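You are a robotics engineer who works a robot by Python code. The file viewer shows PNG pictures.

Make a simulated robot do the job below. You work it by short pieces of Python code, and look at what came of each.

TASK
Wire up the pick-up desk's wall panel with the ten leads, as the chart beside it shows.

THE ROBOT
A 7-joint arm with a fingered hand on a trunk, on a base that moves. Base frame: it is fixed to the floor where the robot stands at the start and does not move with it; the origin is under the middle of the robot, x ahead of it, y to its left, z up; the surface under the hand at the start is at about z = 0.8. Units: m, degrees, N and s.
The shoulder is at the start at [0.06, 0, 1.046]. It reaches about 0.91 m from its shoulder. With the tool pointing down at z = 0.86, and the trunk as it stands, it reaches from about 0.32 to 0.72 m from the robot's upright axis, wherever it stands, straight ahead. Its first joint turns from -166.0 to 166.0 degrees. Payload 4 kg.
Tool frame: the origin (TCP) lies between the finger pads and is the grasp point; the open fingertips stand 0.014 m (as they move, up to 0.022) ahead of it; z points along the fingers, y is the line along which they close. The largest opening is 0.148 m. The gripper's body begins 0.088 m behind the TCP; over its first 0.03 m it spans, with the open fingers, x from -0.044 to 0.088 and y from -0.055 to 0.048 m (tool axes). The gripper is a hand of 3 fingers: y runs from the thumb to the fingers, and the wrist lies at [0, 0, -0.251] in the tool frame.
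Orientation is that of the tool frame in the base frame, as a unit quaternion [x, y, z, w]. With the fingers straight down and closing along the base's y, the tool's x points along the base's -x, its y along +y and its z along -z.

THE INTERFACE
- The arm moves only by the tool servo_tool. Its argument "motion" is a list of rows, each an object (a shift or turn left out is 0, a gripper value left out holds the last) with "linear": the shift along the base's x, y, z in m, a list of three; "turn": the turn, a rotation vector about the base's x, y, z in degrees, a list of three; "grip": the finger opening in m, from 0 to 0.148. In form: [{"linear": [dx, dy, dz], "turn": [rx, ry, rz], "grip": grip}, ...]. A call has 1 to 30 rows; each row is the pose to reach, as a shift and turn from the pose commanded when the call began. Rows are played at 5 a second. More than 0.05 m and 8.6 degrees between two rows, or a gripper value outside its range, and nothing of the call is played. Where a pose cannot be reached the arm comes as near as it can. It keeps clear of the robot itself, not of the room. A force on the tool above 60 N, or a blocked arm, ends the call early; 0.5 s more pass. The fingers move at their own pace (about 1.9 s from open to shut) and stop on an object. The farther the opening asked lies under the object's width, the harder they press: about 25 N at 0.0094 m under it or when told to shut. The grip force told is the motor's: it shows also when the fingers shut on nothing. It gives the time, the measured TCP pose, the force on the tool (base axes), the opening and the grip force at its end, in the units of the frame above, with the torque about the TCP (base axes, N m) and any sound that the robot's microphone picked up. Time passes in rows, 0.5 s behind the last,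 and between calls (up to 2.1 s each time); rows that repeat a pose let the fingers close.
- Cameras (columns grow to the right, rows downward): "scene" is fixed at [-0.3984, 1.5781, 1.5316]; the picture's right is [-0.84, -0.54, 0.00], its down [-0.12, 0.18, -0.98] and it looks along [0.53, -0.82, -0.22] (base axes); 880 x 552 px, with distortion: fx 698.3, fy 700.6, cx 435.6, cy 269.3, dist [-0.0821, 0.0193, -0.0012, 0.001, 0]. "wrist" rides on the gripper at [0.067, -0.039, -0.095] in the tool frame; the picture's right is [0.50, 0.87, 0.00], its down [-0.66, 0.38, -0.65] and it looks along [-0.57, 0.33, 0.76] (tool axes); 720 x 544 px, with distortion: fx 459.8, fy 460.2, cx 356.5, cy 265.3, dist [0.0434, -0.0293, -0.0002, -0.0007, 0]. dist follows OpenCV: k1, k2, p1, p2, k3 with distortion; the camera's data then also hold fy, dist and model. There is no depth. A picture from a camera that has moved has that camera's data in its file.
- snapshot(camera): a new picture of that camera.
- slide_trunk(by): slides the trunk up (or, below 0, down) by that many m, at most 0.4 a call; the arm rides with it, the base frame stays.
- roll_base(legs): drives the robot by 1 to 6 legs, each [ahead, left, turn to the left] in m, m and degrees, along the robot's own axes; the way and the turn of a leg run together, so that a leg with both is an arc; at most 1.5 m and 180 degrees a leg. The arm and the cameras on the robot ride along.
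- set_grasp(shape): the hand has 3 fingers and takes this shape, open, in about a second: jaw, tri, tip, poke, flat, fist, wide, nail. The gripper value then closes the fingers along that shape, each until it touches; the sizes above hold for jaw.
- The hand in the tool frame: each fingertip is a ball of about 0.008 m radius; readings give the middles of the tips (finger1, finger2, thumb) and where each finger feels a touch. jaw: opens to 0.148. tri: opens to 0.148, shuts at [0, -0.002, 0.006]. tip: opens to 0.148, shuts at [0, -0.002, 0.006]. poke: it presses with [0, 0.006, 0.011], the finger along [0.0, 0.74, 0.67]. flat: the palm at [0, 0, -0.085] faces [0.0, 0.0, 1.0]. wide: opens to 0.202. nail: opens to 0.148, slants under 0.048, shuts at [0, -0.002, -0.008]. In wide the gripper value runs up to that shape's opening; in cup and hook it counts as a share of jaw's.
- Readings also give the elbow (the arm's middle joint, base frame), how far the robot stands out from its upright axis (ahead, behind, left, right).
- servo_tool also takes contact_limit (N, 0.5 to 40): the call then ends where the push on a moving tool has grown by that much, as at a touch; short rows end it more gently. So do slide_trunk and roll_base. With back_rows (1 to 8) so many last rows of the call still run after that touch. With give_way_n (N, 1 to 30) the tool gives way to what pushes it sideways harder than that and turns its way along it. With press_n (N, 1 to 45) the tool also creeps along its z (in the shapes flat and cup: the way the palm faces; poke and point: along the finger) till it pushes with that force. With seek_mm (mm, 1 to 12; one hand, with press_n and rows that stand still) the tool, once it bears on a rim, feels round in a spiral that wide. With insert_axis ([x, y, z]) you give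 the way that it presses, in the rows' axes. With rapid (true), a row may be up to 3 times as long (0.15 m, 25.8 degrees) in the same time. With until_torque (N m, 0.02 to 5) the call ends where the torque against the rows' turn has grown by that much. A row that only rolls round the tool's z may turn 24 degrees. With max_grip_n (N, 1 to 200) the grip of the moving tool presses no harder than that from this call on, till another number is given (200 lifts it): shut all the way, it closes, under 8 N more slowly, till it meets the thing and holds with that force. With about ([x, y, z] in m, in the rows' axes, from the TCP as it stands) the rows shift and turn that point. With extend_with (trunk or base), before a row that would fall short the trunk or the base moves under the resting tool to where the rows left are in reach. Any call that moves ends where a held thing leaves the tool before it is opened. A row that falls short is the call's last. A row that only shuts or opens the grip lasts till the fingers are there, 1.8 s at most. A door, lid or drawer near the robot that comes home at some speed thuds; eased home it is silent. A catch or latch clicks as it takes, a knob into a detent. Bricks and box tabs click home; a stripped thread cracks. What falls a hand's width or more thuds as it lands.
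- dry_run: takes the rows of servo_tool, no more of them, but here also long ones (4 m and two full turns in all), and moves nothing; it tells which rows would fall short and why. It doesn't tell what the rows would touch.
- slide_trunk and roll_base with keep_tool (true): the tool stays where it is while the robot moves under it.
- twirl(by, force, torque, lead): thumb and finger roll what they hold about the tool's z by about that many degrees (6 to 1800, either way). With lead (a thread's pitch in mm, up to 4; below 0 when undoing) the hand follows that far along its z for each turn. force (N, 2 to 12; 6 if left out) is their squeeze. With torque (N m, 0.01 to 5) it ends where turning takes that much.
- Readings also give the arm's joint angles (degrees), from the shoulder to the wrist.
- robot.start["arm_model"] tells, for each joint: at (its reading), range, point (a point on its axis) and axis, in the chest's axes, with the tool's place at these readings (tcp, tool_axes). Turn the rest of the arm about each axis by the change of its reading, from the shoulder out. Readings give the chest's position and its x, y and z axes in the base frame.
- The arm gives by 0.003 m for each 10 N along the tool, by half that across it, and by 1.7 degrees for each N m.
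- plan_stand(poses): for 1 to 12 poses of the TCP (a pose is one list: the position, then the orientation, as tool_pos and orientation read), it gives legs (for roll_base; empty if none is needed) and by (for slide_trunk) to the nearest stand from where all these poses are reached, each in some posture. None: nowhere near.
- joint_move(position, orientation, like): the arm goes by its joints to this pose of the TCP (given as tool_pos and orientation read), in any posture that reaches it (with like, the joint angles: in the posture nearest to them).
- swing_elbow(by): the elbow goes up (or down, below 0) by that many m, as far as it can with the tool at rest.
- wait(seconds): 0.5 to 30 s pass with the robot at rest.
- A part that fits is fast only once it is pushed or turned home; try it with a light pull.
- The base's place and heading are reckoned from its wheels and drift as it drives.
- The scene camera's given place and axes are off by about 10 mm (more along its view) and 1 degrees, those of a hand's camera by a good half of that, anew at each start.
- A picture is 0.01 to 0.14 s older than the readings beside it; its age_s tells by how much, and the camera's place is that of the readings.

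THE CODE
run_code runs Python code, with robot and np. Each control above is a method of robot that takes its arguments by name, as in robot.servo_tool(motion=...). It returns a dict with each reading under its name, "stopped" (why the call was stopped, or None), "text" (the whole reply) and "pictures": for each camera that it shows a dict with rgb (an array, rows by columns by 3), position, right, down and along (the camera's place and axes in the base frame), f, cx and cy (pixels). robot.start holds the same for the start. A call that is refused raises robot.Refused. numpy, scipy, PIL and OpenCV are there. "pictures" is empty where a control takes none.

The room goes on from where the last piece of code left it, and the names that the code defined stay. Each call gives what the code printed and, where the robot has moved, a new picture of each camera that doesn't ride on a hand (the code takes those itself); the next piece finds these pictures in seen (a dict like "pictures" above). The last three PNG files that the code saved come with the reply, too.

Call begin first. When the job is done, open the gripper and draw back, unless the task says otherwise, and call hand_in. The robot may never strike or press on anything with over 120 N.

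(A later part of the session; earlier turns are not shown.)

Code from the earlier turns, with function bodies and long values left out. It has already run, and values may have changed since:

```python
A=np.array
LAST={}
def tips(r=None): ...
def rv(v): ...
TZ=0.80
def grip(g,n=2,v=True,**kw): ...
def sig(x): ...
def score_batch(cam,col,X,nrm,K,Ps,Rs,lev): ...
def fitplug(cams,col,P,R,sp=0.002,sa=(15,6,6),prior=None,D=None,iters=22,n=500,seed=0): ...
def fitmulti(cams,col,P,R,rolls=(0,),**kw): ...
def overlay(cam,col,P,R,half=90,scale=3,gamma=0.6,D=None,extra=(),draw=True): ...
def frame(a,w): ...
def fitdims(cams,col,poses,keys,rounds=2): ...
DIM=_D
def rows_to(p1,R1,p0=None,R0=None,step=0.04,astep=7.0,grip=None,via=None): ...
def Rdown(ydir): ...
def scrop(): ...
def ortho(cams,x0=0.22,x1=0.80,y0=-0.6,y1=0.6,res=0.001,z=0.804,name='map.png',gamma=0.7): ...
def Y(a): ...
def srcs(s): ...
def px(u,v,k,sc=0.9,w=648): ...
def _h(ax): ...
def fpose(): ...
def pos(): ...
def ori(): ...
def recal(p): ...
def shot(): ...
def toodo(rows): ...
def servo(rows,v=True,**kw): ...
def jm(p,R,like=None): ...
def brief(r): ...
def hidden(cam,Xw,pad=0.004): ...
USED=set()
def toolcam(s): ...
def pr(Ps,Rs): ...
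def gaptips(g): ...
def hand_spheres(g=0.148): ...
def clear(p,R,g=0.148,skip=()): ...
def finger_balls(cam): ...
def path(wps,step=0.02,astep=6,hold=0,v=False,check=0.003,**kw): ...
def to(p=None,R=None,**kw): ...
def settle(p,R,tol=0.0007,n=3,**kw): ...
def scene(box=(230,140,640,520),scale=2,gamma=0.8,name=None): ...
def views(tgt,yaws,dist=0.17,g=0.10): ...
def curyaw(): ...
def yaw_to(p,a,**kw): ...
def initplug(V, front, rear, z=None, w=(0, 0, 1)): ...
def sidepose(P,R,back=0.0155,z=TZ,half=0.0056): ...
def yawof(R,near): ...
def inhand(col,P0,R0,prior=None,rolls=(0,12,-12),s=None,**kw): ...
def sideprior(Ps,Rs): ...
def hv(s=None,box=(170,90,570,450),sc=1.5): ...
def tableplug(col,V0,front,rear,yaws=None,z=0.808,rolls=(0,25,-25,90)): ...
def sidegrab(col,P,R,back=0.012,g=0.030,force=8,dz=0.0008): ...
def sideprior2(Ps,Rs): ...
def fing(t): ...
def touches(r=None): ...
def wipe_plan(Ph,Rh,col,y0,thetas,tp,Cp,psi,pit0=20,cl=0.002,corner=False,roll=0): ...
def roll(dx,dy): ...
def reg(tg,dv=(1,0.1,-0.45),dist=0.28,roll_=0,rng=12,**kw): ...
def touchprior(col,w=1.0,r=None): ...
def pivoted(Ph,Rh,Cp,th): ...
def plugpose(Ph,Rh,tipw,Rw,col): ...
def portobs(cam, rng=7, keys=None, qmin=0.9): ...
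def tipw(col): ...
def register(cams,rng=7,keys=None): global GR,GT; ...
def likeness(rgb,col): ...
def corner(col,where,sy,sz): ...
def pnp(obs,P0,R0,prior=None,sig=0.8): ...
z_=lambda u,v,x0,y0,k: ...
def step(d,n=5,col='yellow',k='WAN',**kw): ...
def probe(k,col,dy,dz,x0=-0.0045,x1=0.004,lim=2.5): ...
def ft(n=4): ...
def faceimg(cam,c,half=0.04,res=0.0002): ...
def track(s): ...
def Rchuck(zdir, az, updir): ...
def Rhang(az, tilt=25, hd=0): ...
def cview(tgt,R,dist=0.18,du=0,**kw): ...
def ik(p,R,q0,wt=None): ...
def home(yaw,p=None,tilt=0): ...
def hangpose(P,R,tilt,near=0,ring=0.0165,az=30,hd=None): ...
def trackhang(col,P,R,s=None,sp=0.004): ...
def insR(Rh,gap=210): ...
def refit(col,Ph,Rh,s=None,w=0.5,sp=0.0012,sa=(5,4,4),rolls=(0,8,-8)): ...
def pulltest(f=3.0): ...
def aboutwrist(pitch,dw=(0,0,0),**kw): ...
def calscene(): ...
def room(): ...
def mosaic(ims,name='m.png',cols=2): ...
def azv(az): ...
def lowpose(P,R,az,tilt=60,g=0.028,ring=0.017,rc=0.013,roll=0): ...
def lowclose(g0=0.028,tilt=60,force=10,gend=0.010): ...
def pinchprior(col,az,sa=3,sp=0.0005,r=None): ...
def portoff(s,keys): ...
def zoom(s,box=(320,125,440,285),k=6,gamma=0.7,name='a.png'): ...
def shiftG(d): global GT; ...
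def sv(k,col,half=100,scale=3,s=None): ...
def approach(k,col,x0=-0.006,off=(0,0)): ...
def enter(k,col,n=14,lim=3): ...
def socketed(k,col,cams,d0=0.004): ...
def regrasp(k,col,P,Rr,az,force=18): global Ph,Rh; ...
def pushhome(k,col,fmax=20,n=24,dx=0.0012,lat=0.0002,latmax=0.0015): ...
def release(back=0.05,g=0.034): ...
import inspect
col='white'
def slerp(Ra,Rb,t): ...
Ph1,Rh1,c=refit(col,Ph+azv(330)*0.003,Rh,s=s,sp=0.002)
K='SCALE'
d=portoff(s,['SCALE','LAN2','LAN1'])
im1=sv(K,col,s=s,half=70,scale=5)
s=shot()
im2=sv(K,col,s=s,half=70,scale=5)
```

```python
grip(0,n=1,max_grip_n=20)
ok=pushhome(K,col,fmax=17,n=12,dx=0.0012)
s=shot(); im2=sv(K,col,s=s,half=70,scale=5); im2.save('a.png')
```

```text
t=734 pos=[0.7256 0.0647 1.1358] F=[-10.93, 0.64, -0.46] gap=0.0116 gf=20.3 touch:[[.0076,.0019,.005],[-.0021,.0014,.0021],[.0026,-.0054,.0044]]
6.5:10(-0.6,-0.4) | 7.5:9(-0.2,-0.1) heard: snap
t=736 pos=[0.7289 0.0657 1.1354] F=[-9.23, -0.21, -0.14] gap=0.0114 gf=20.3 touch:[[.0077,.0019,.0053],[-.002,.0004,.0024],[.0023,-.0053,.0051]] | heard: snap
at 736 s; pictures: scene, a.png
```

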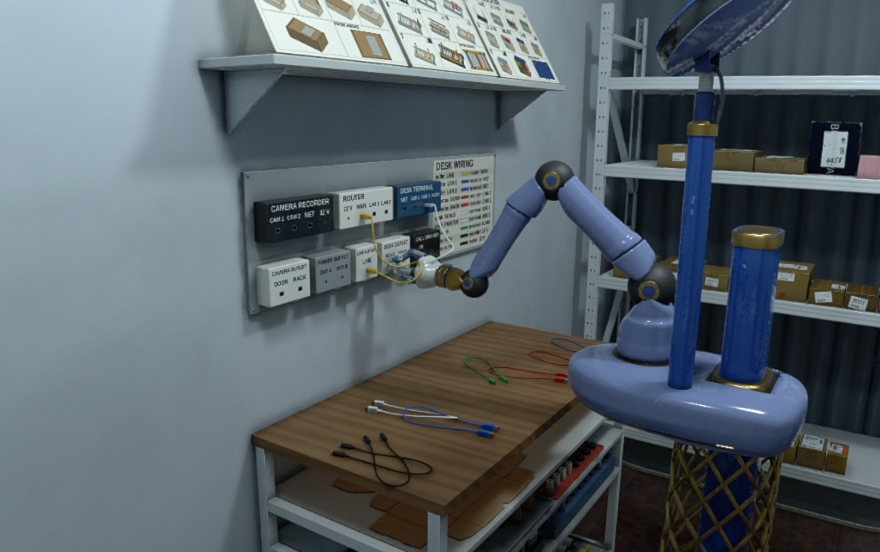

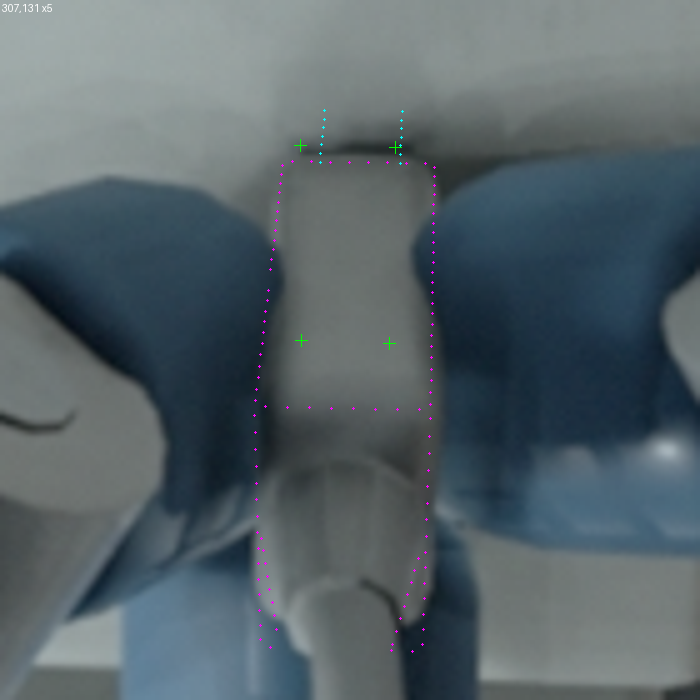

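```python
pushhome(K,col,fmax=12,n=4,dx=0.001)
pulltest(2.5)
release(back=0.06); USED.add('SCALE')
s=shot()
r=to(pos()+[-0.04,-0.03,0],step=0.01,contact_limit=3,v=True)
mosaic([hv(s,(0,0,720,544),1.2),scene((230,140,640,420),2.2)])
```

```text
8.1:9(-0.5,-0.5) | 8.3:9(-0.7,-0.6) | 8.5:11(-0.3,-0.2) | 9.4:13(-0.7,-0.5)
t=741 pos=[0.7308 0.0662 1.1367] F=[-13.4, -0.72, -0.47] gap=0.0115 gf=19.4 touch:[[.0081,.0019,.0045],[-.0025,-.0002,.0022],[.002,-.0054,.0043]]
pull -0.7:-9.2 | -1.5:-4.2 | -1.7:-2.0 | -1.8:-1.3 | -1.9:2.4 | -2.0:4.3
t=752 pos=[0.697  0.0653 1.1367] F=[-0.7, -0.3, 0.4] gap=0.0324 gf=0.0 STOPPED: stopped in row 8: the force on the tool changed by as much as was asked
t=753 pos=[0.6929 0.063  1.1364] F=[1.3, -1.0, 1.4] gap=0.0324 gf=0.0 STOPPED: stopped in row 2: the force on the tool changed by as much as was asked
at 753 s; pictures: scene, m.png
```

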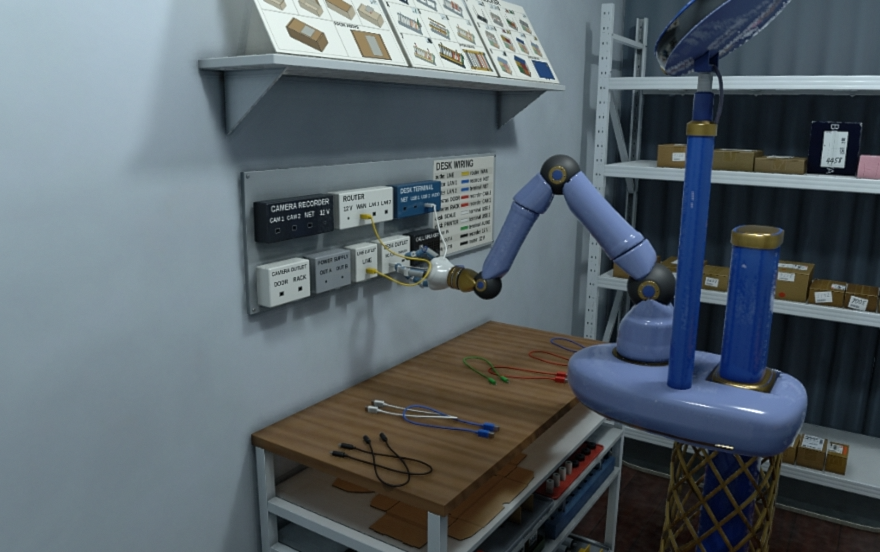

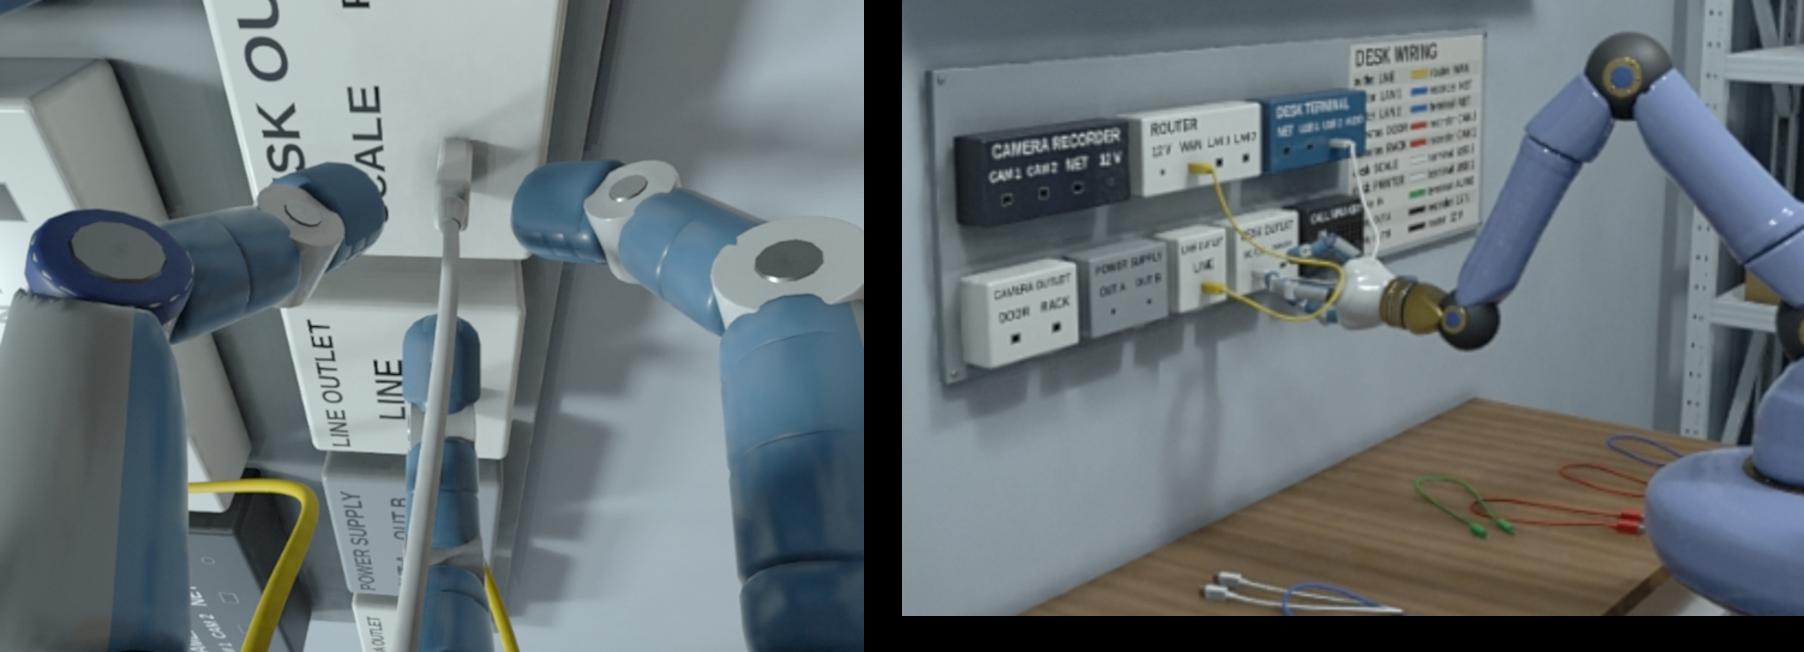

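```python
to(pos()+[0.006,-0.01,0.0],step=0.005,check=None)
p,R=fpose()
r=path([(p+[0,-0.04,0.0],rv([20,0,0])@R),(p+[-0.005,-0.07,0],rv([75,0,0])@R)],step=0.008,astep=4,contact_limit=3,v=True)
s=shot()
mosaic([hv(s,(0,0,720,544),1.2),scene((330,180,530,320),4.4)])
```

```text
t=759 pos=[ 0.6941 -0.0171  1.1379] F=[0.2, 0.7, -0.4] gap=0.0322 gf=0.1
at 759 s; pictures: scene, m.png
```

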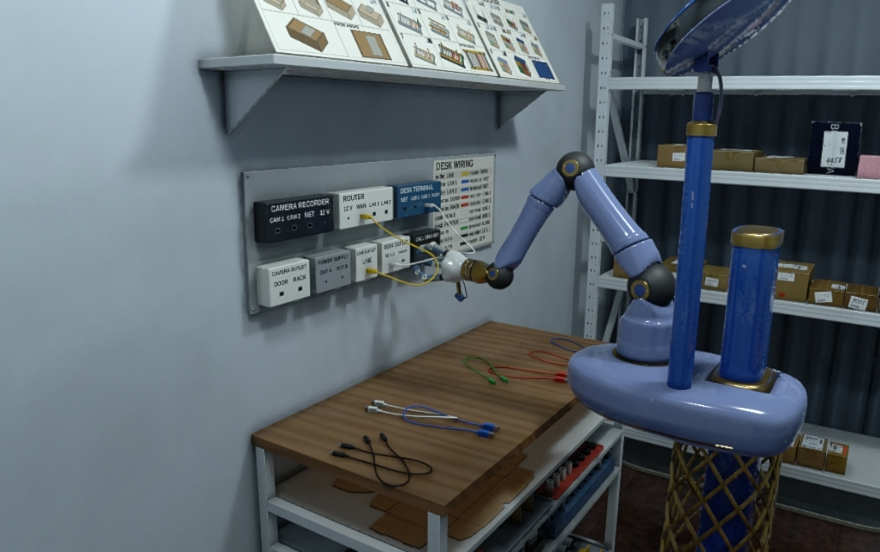

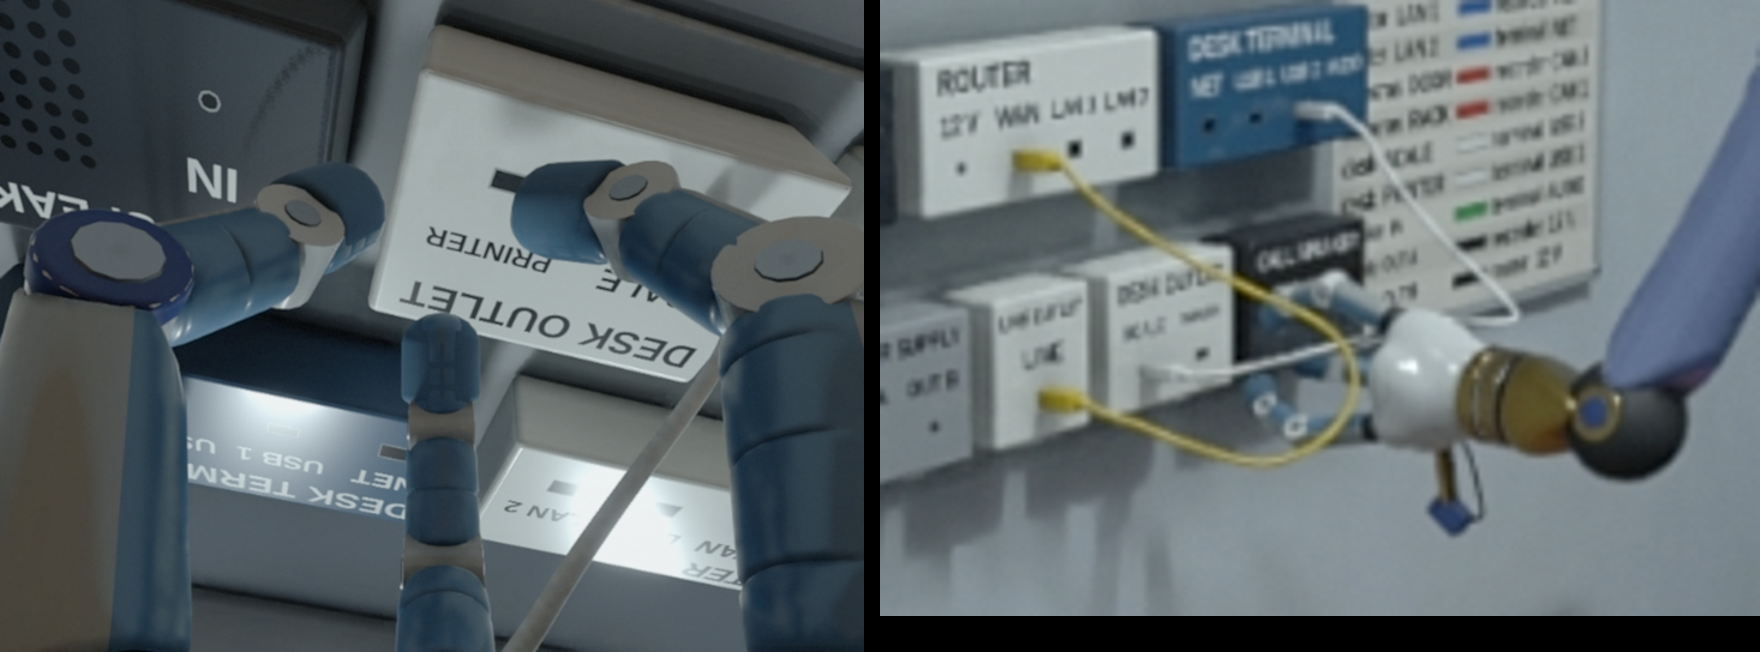

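```python
grip(0.08,n=1,v=False)
r=to(pos()+[-0.07,0,0.0],step=0.008,contact_limit=2.5,v=True)
s=shot(); im1=scene((330,180,530,320),4.4)
if not r['stopped']:
    r=aboutwrist(-0,dw=(-0.03,0,0.0),step=0.008,contact_limit=2.5,v=True)
mosaic([hv(s,(0,0,720,544),1.2),im1,scene((330,180,530,320),4.4)])
```

```text
t=763 pos=[ 0.6244 -0.0173  1.1376] F=[0.4, -0.1, 0.4] gap=0.0792 gf=0.1
t=765 pos=[ 0.5943 -0.0177  1.1364] F=[-0.4, 0.0, 0.4] gap=0.0792 gf=0.1
at 765 s; pictures: scene, m.png
```

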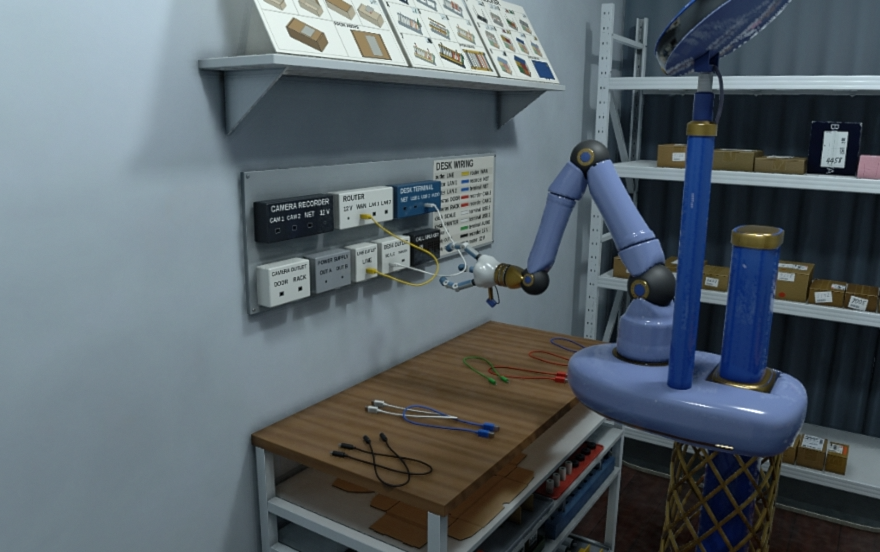

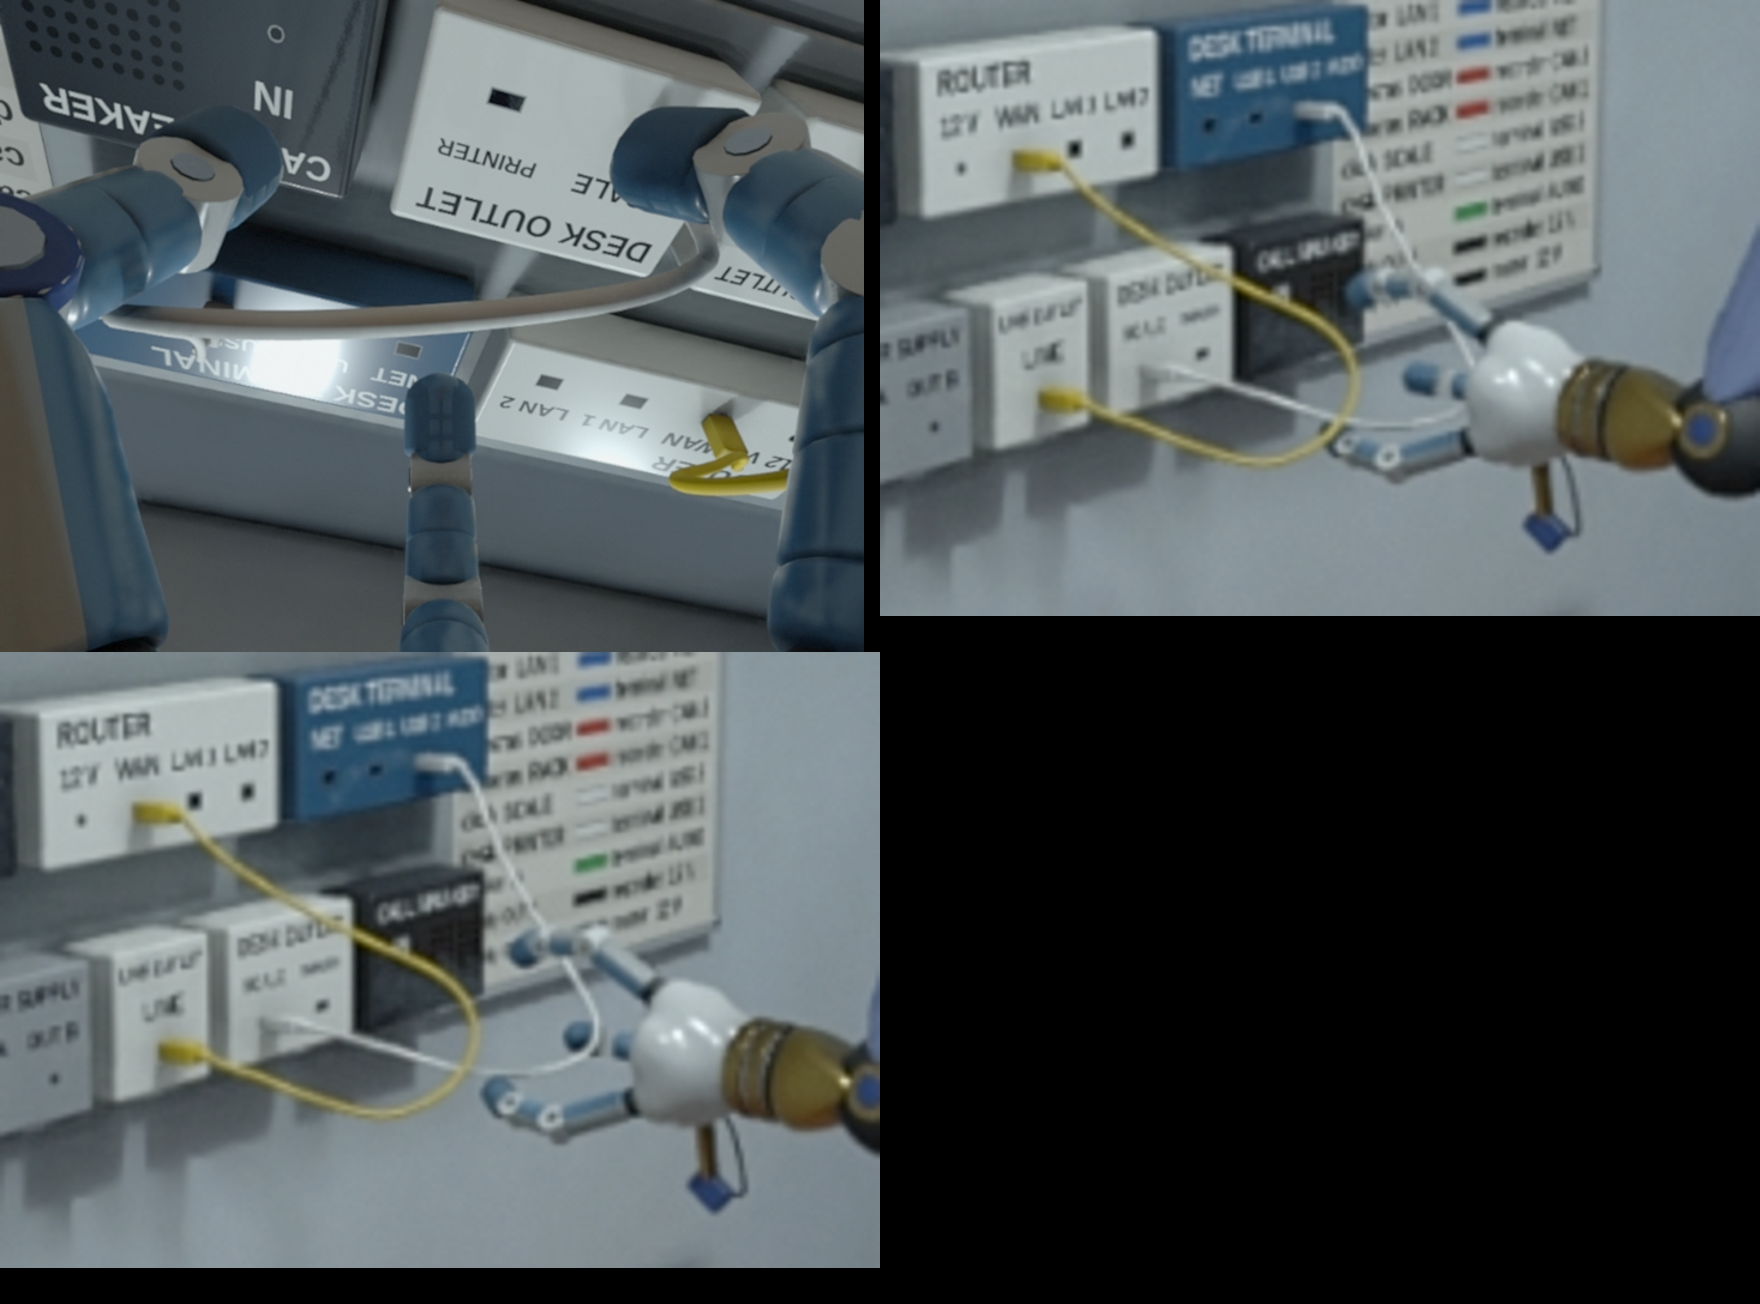

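```python
roll(-0.08,0)
im1=scene((330,180,560,340),3.8)
aboutwrist(70,dw=(0.03,0,0.10),contact_limit=4,v=True); print(LAST['joint angles'])
roll(0.08,-0.10)
mosaic([im1,scene((330,180,560,340),3.8)])
```

```text
t=766 pos=[ 0.5164 -0.0162  1.1357] F=[0.3, -0.1, -1.0] gap=0.0792 gf=0.1 base [-0.078 -0.038  1.149]
t=776 pos=[ 0.384  -0.0147  0.9985] F=[-0.1, 0.5, 0.2] gap=0.0793 gf=0.0
[-49.0, 14.0, -44.8, 133.9, 15.1, 16.0, -80.8]
t=778 pos=[ 0.4637 -0.1178  0.9982] F=[0.5, 0.9, -0.5] gap=0.0793 gf=0.1 base [ 0.002 -0.141  1.148]
at 778 s; pictures: scene, m.png
```

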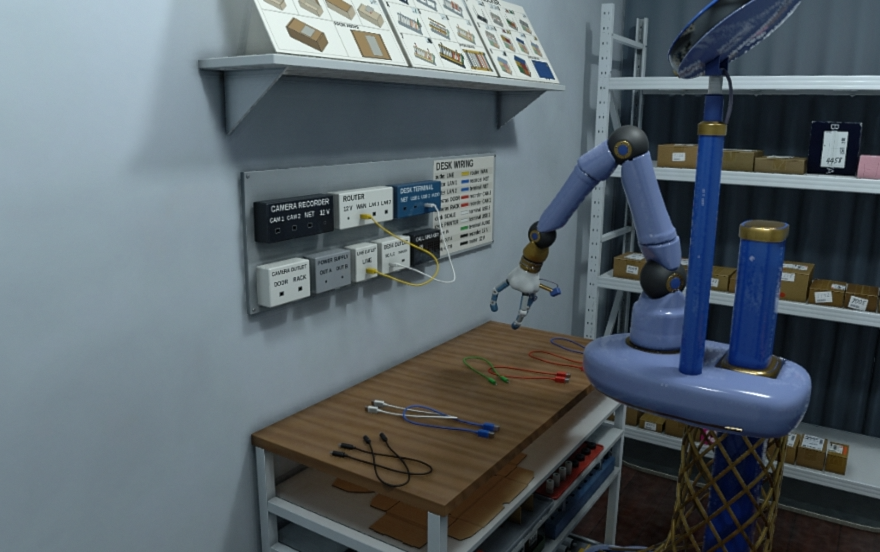

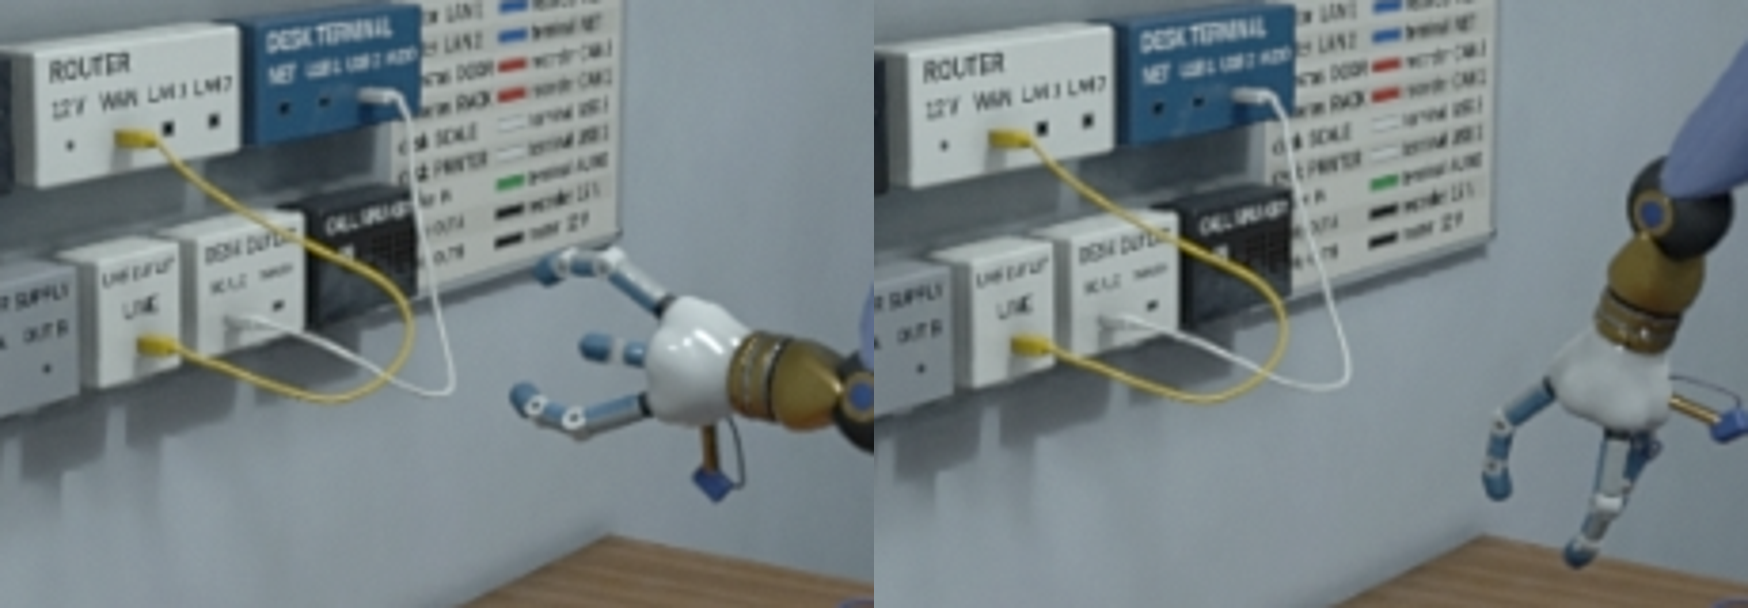

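```python
home(0)
c=reg([0.748,-0.08,1.21],dv=(1,0.1,-0.35),dist=0.33,grip=0.12)
im1=hv(c,(0,0,720,544),1.2)
home(0)
col='green'
V=views(A([0.485,-0.095,0.806]),[20,-60],dist=0.2,g=0.11)
mosaic([im1]+[hv(v,(0,0,720,544),1.2) for v in V])
```

```text
t=780 pos=[ 0.4702 -0.1408  1.08  ] F=[-0.1, 0.0, 0.5] gap=0.0793 gf=0.0 [-2.2, 13.5, -1.7, 107.7, 0.6, 59.0, -90.7]
register ['TNET', 'PRINTER', 'AUDIO'] [-1.07  0.33 -0.18 -0.04] max res 0.2
t=784 pos=[ 0.4694 -0.1406  1.0796] F=[0.3, 0.2, -0.3] gap=0.1184 gf=0.0 [-1.2, 13.6, -0.5, 107.7, 0.1, 58.8, -90.0]
at 788 s; pictures: scene, m.png
```

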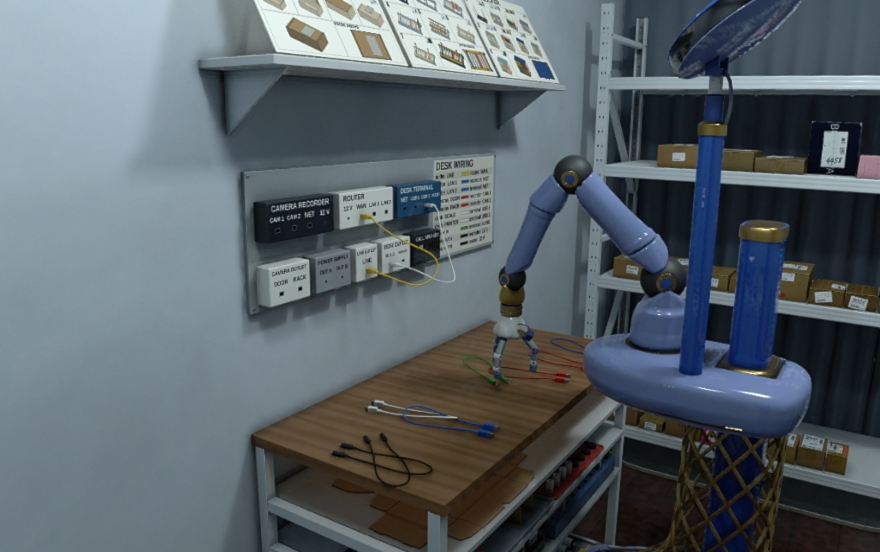

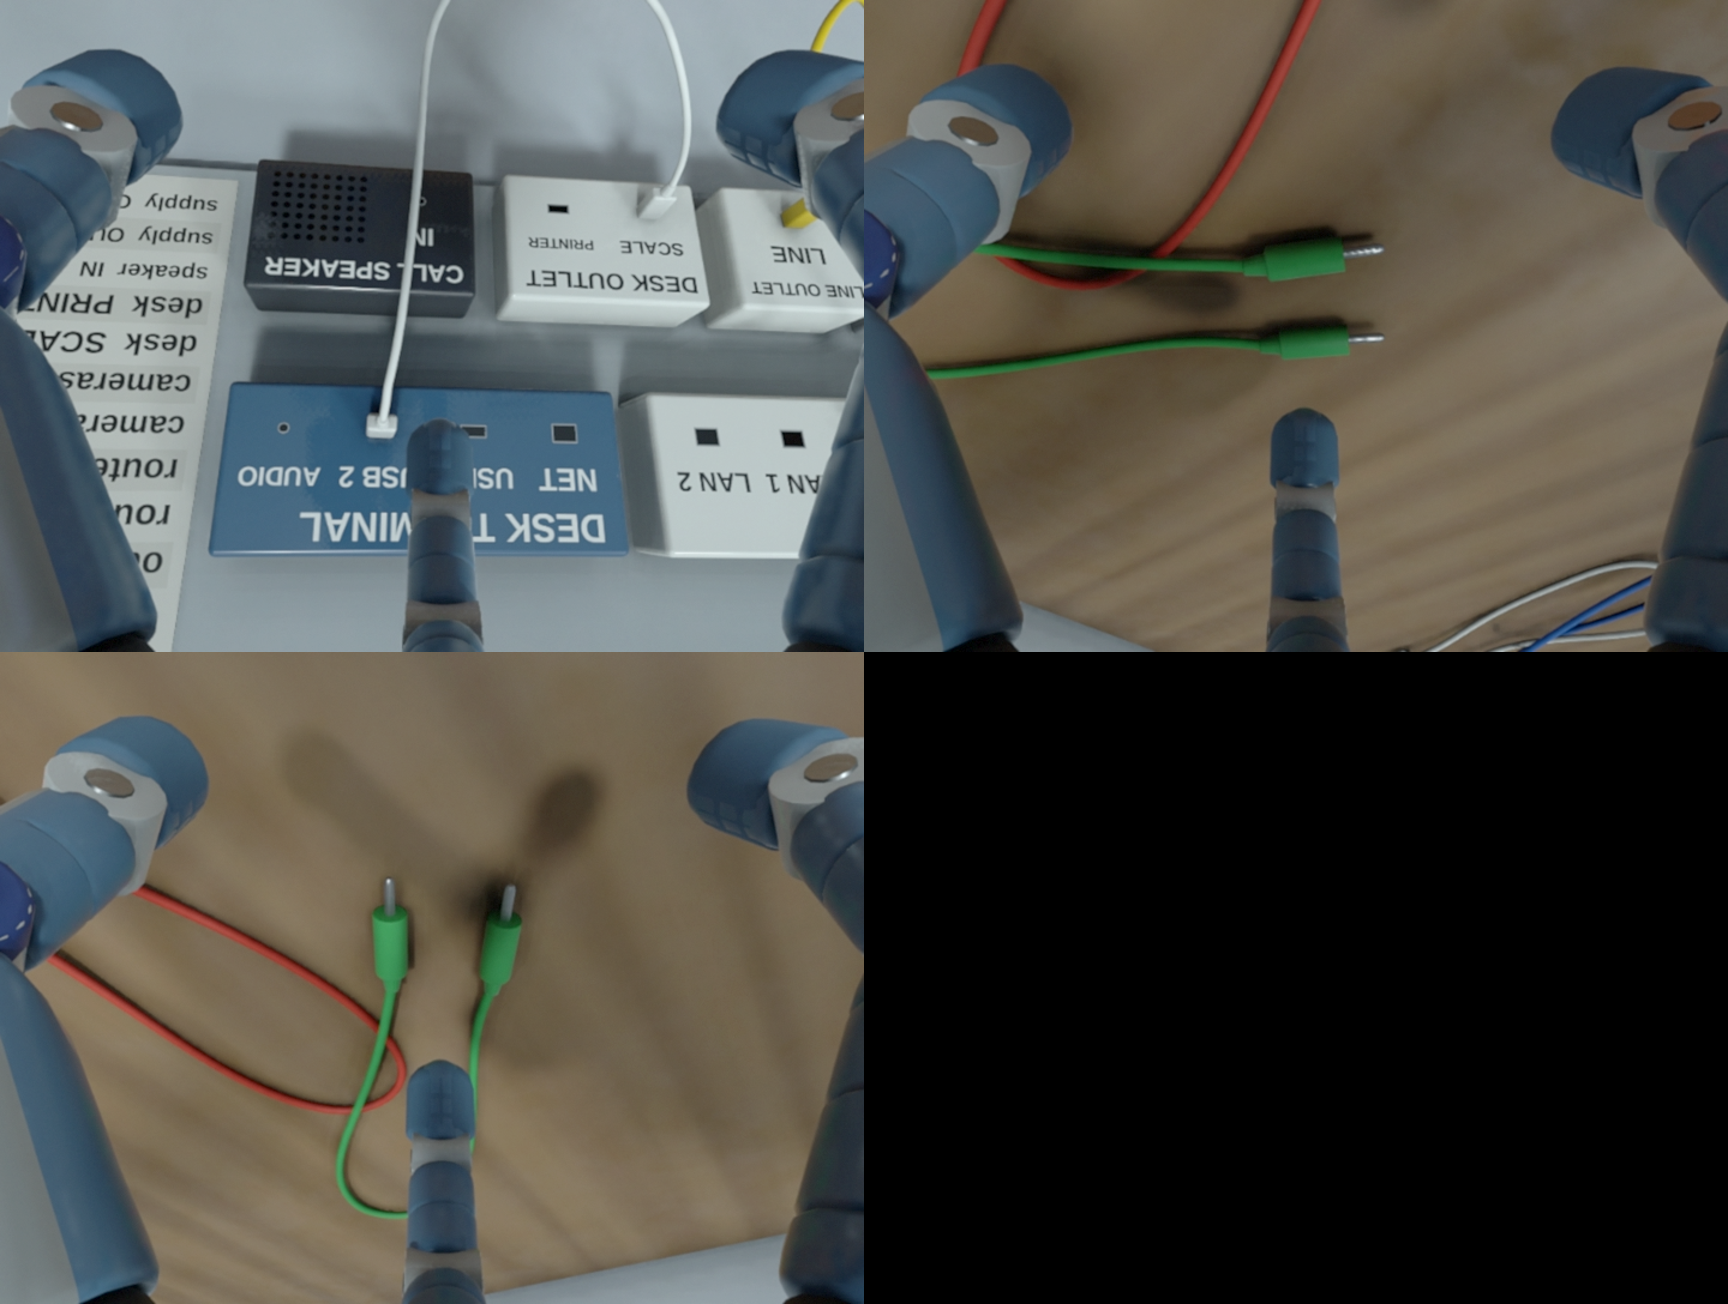

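```python
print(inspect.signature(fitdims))
res=[]
for fr,re in [([(404,284),(422,225)],[(347,286),(414,269)]),([(399,212),(325,219)],[(337,219),(326,267)])]:
    P,R=initplug(V,fr,re); print('init',P,R[:,0])
    P,R,s_,n=fitmulti(V,col,P,R,rolls=(0,0),sp=0.002); print(P,R[:,0],s_/n); res.append((P,R))
mosaic([overlay(v,col,*r,half=70,scale=5) for r in res for v in V])
```

```text
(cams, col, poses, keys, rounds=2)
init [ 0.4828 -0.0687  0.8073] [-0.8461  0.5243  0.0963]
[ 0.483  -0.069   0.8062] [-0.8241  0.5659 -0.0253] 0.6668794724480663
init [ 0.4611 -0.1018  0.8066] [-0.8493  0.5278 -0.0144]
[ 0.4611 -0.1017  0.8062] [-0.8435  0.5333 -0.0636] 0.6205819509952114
at 788 s; pictures: m.png
```

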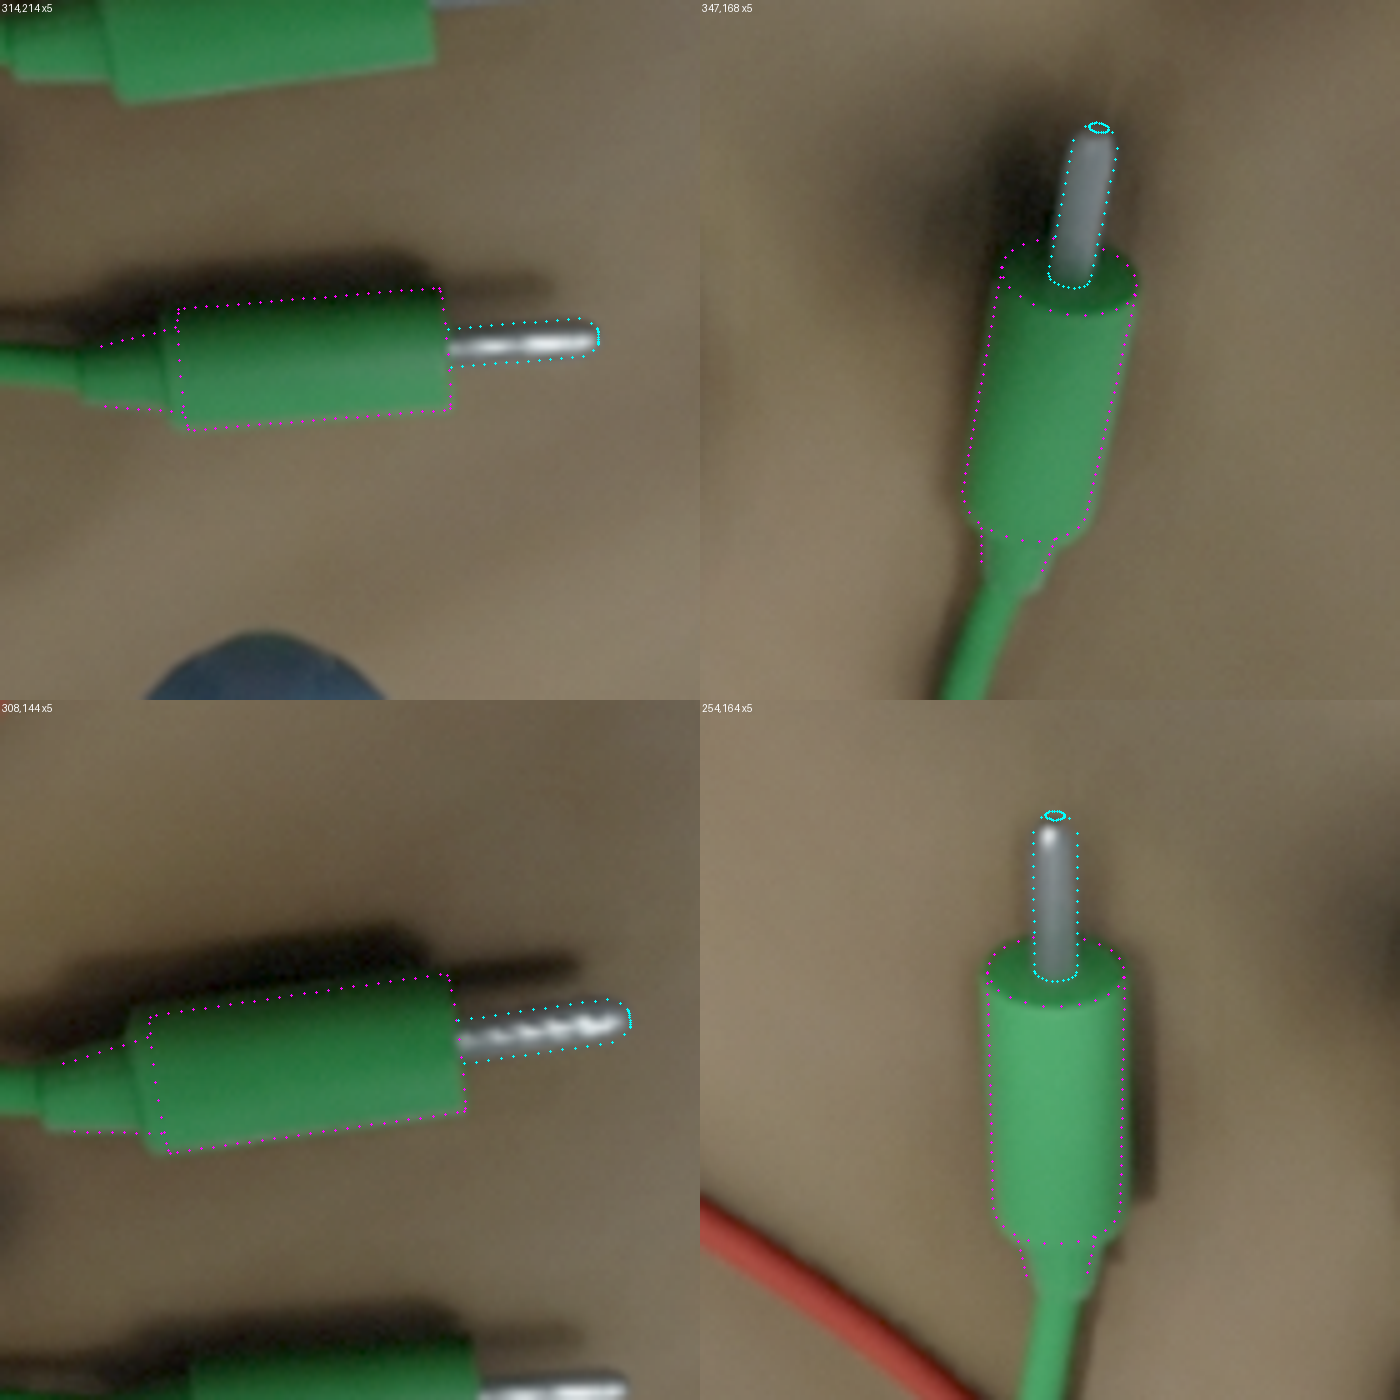

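```python
DIM['aud'].update(L=0.0255,W=0.0115,N=0.0115,T=0.0138)
P,R=res[0]
P,R,s_,n=fitmulti(V,col,P,R,rolls=(0,0),sp=0.001); print(P,R[:,0],s_/n)
for az in (30,270,150):
    po,pc,Rg=lowpose(P,R,az,g=0.026,ring=0.0175)
    best=[]
    for q0 in ([0,40,0,60,0,100,-90],[0,40,0,60,0,100,90],[0,40,0,60,0,100,0],[-10,50,0,50,-40,100,0],[-10,50,0,50,40,100,0]):
        q,e=ik(po,Rg,q0); best.append((round(e,1),q.round(0).tolist()))
    print(az,po,sorted(best)[:3], clear(po,Rg,0.026))
print(TZ)
```

```text
[ 0.4828 -0.069   0.8062] [-0.8325  0.5541 -0.0011] 0.7387165186870914
30 [ 0.4987 -0.0795  0.8208] [(np.float64(0.0), [5.0, 92.0, -0.0, 33.0, 26.0, 110.0, -96.0]), (np.float64(0.0), [5.0, 92.0, 1.0, 33.0, 25.0, 110.0, -95.0]), (np.float64(0.0), [5.0, 92.0, 1.0, 33.0, 25.0, 110.0, -95.0])] (-0.0003, 'table', 7)
270 [ 0.4987 -0.0795  0.8208] [(np.float64(0.0), [5.0, 92.0, -1.0, 33.0, 26.0, 110.0, 24.0]), (np.float64(0.0), [5.0, 92.0, 1.0, 33.0, 25.0, 110.0, 25.0]), (np.float64(0.0), [5.0, 92.0, 1.0, 33.0, 25.0, 110.0, 25.0])] (-0.0003, 'table', 0)
150 [ 0.4987 -0.0795  0.8208] [(np.float64(0.0), [5.0, 92.0, -1.0, 33.0, 26.0, 110.0, 144.0]), (np.float64(0.0), [5.0, 92.0, 1.0, 33.0, 25.0, 110.0, 145.0]), (np.float64(0.0), [5.0, 92.0, 1.0, 33.0, 25.0, 110.0, 145.0])] (-0.019, 'table', 24)
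0.8
at 788 s; pictures: none, as the robot has not moved
```

```python
az=270
po,pc,Rg=lowpose(P,R,az,g=0.026,ring=0.0185)
p0,R0=fpose()
path([(A([0.49,-0.15,0.90]),R0),(A([0.50,-0.14,0.89]),slerp(R0,Rg,0.6)),(po+[0,0,0.04],Rg)],hold=2,grip=0.026,contact_limit=6,v=True)
print(LAST['joint angles'])
to(po+[0,0,0.012],Rg,step=0.01,hold=2,check=None,contact_limit=3)
s=shot()
P1,R1,s_,n=fitmulti(V+[s],col,P,R,rolls=(0,),sp=0.001); print(P1,R1[:,0],s_/n)
mosaic([overlay(s,col,P,R,half=120,scale=3.5),scene((380,200,660,420),3.5)])
```

```text
t=797 pos=[ 0.4998 -0.0791  0.859 ] F=[0.44, 0.88, -0.23] gap=0.0258 gf=0.0
[-1.1, 85.5, -16.4, 40.9, 39.5, 112.5, 18.5]
[ 0.483  -0.0689  0.8059] [-0.8346  0.5508  0.0032] 0.7080932110651122
at 799 s; pictures: scene, m.png
```

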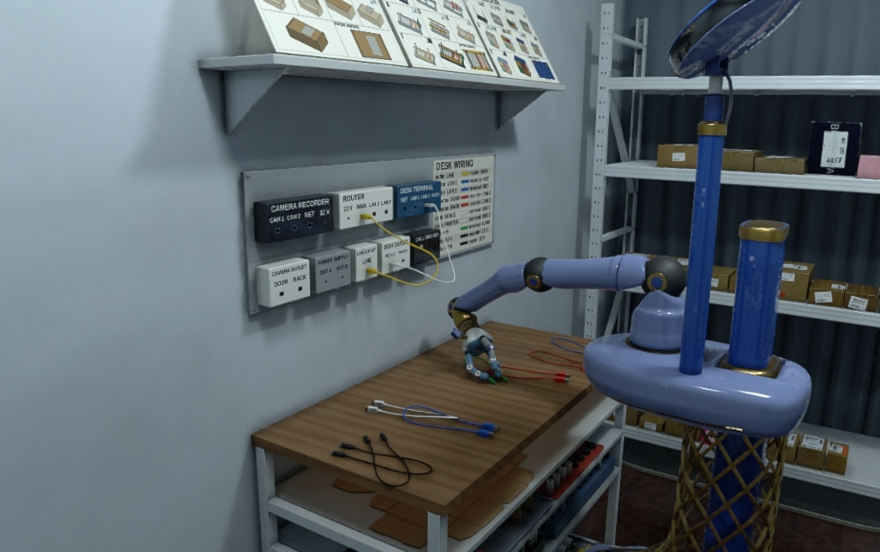

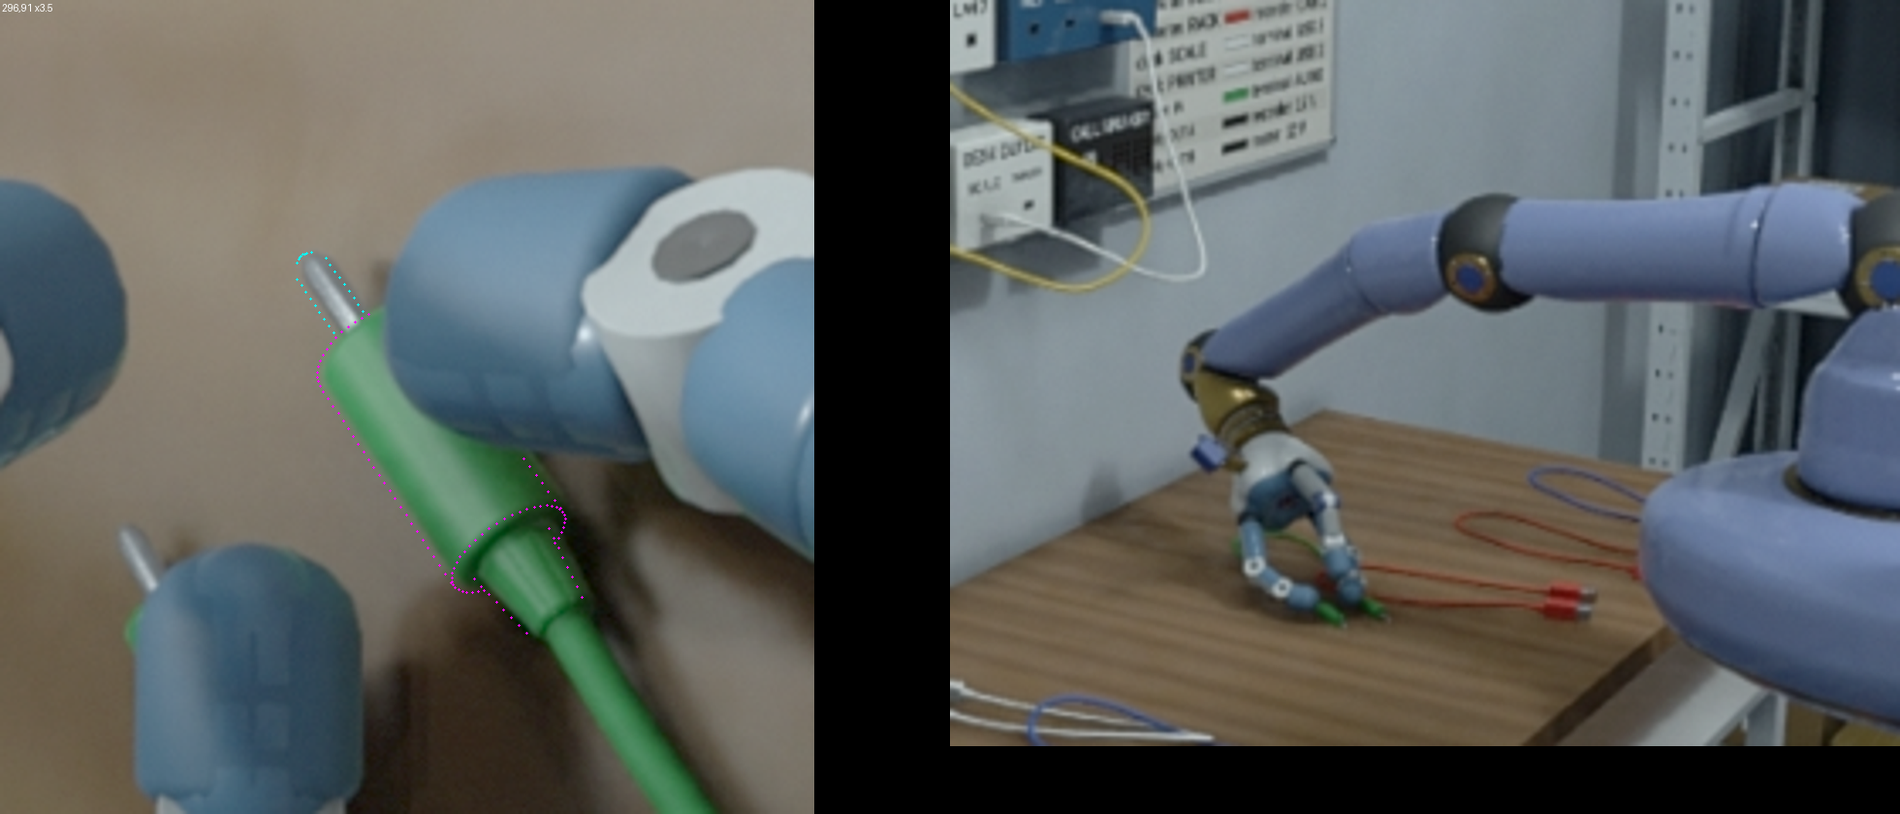

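```python
def tipz():
    p,Q=fpose(); return (p+tips()@Q.T)[:,2].round(4)
P,R=P1,R1
po,pc,Rg=lowpose(P,R,az,g=0.026,ring=0.0185)
to(po+[0,0,0.006],Rg,step=0.01,hold=1,check=None); settle(po+[0,0,0.005],Rg)
r=servo([{'linear':[0,0,-0.001*j]} for j in range(1,10)],contact_limit=1.8); print(tipz(),pos()-po)
s=shot(); im1=overlay(s,col,P,R,half=120,scale=3.5); im1.save('a.png')
```

```text
t=802 pos=[ 0.4999 -0.0795  0.8204] F=[0.3, 0.8, 1.5] gap=0.0261 gf=0.1 STOPPED: stopped in row 7: the force on the tool changed by as much as was asked touch:[-,[-.034,.0241,-.0037],-]
[0.8092 0.8083 0.8352] [ 0.0002  0.0004 -0.0004]
at 802 s; pictures: scene, a.png
```

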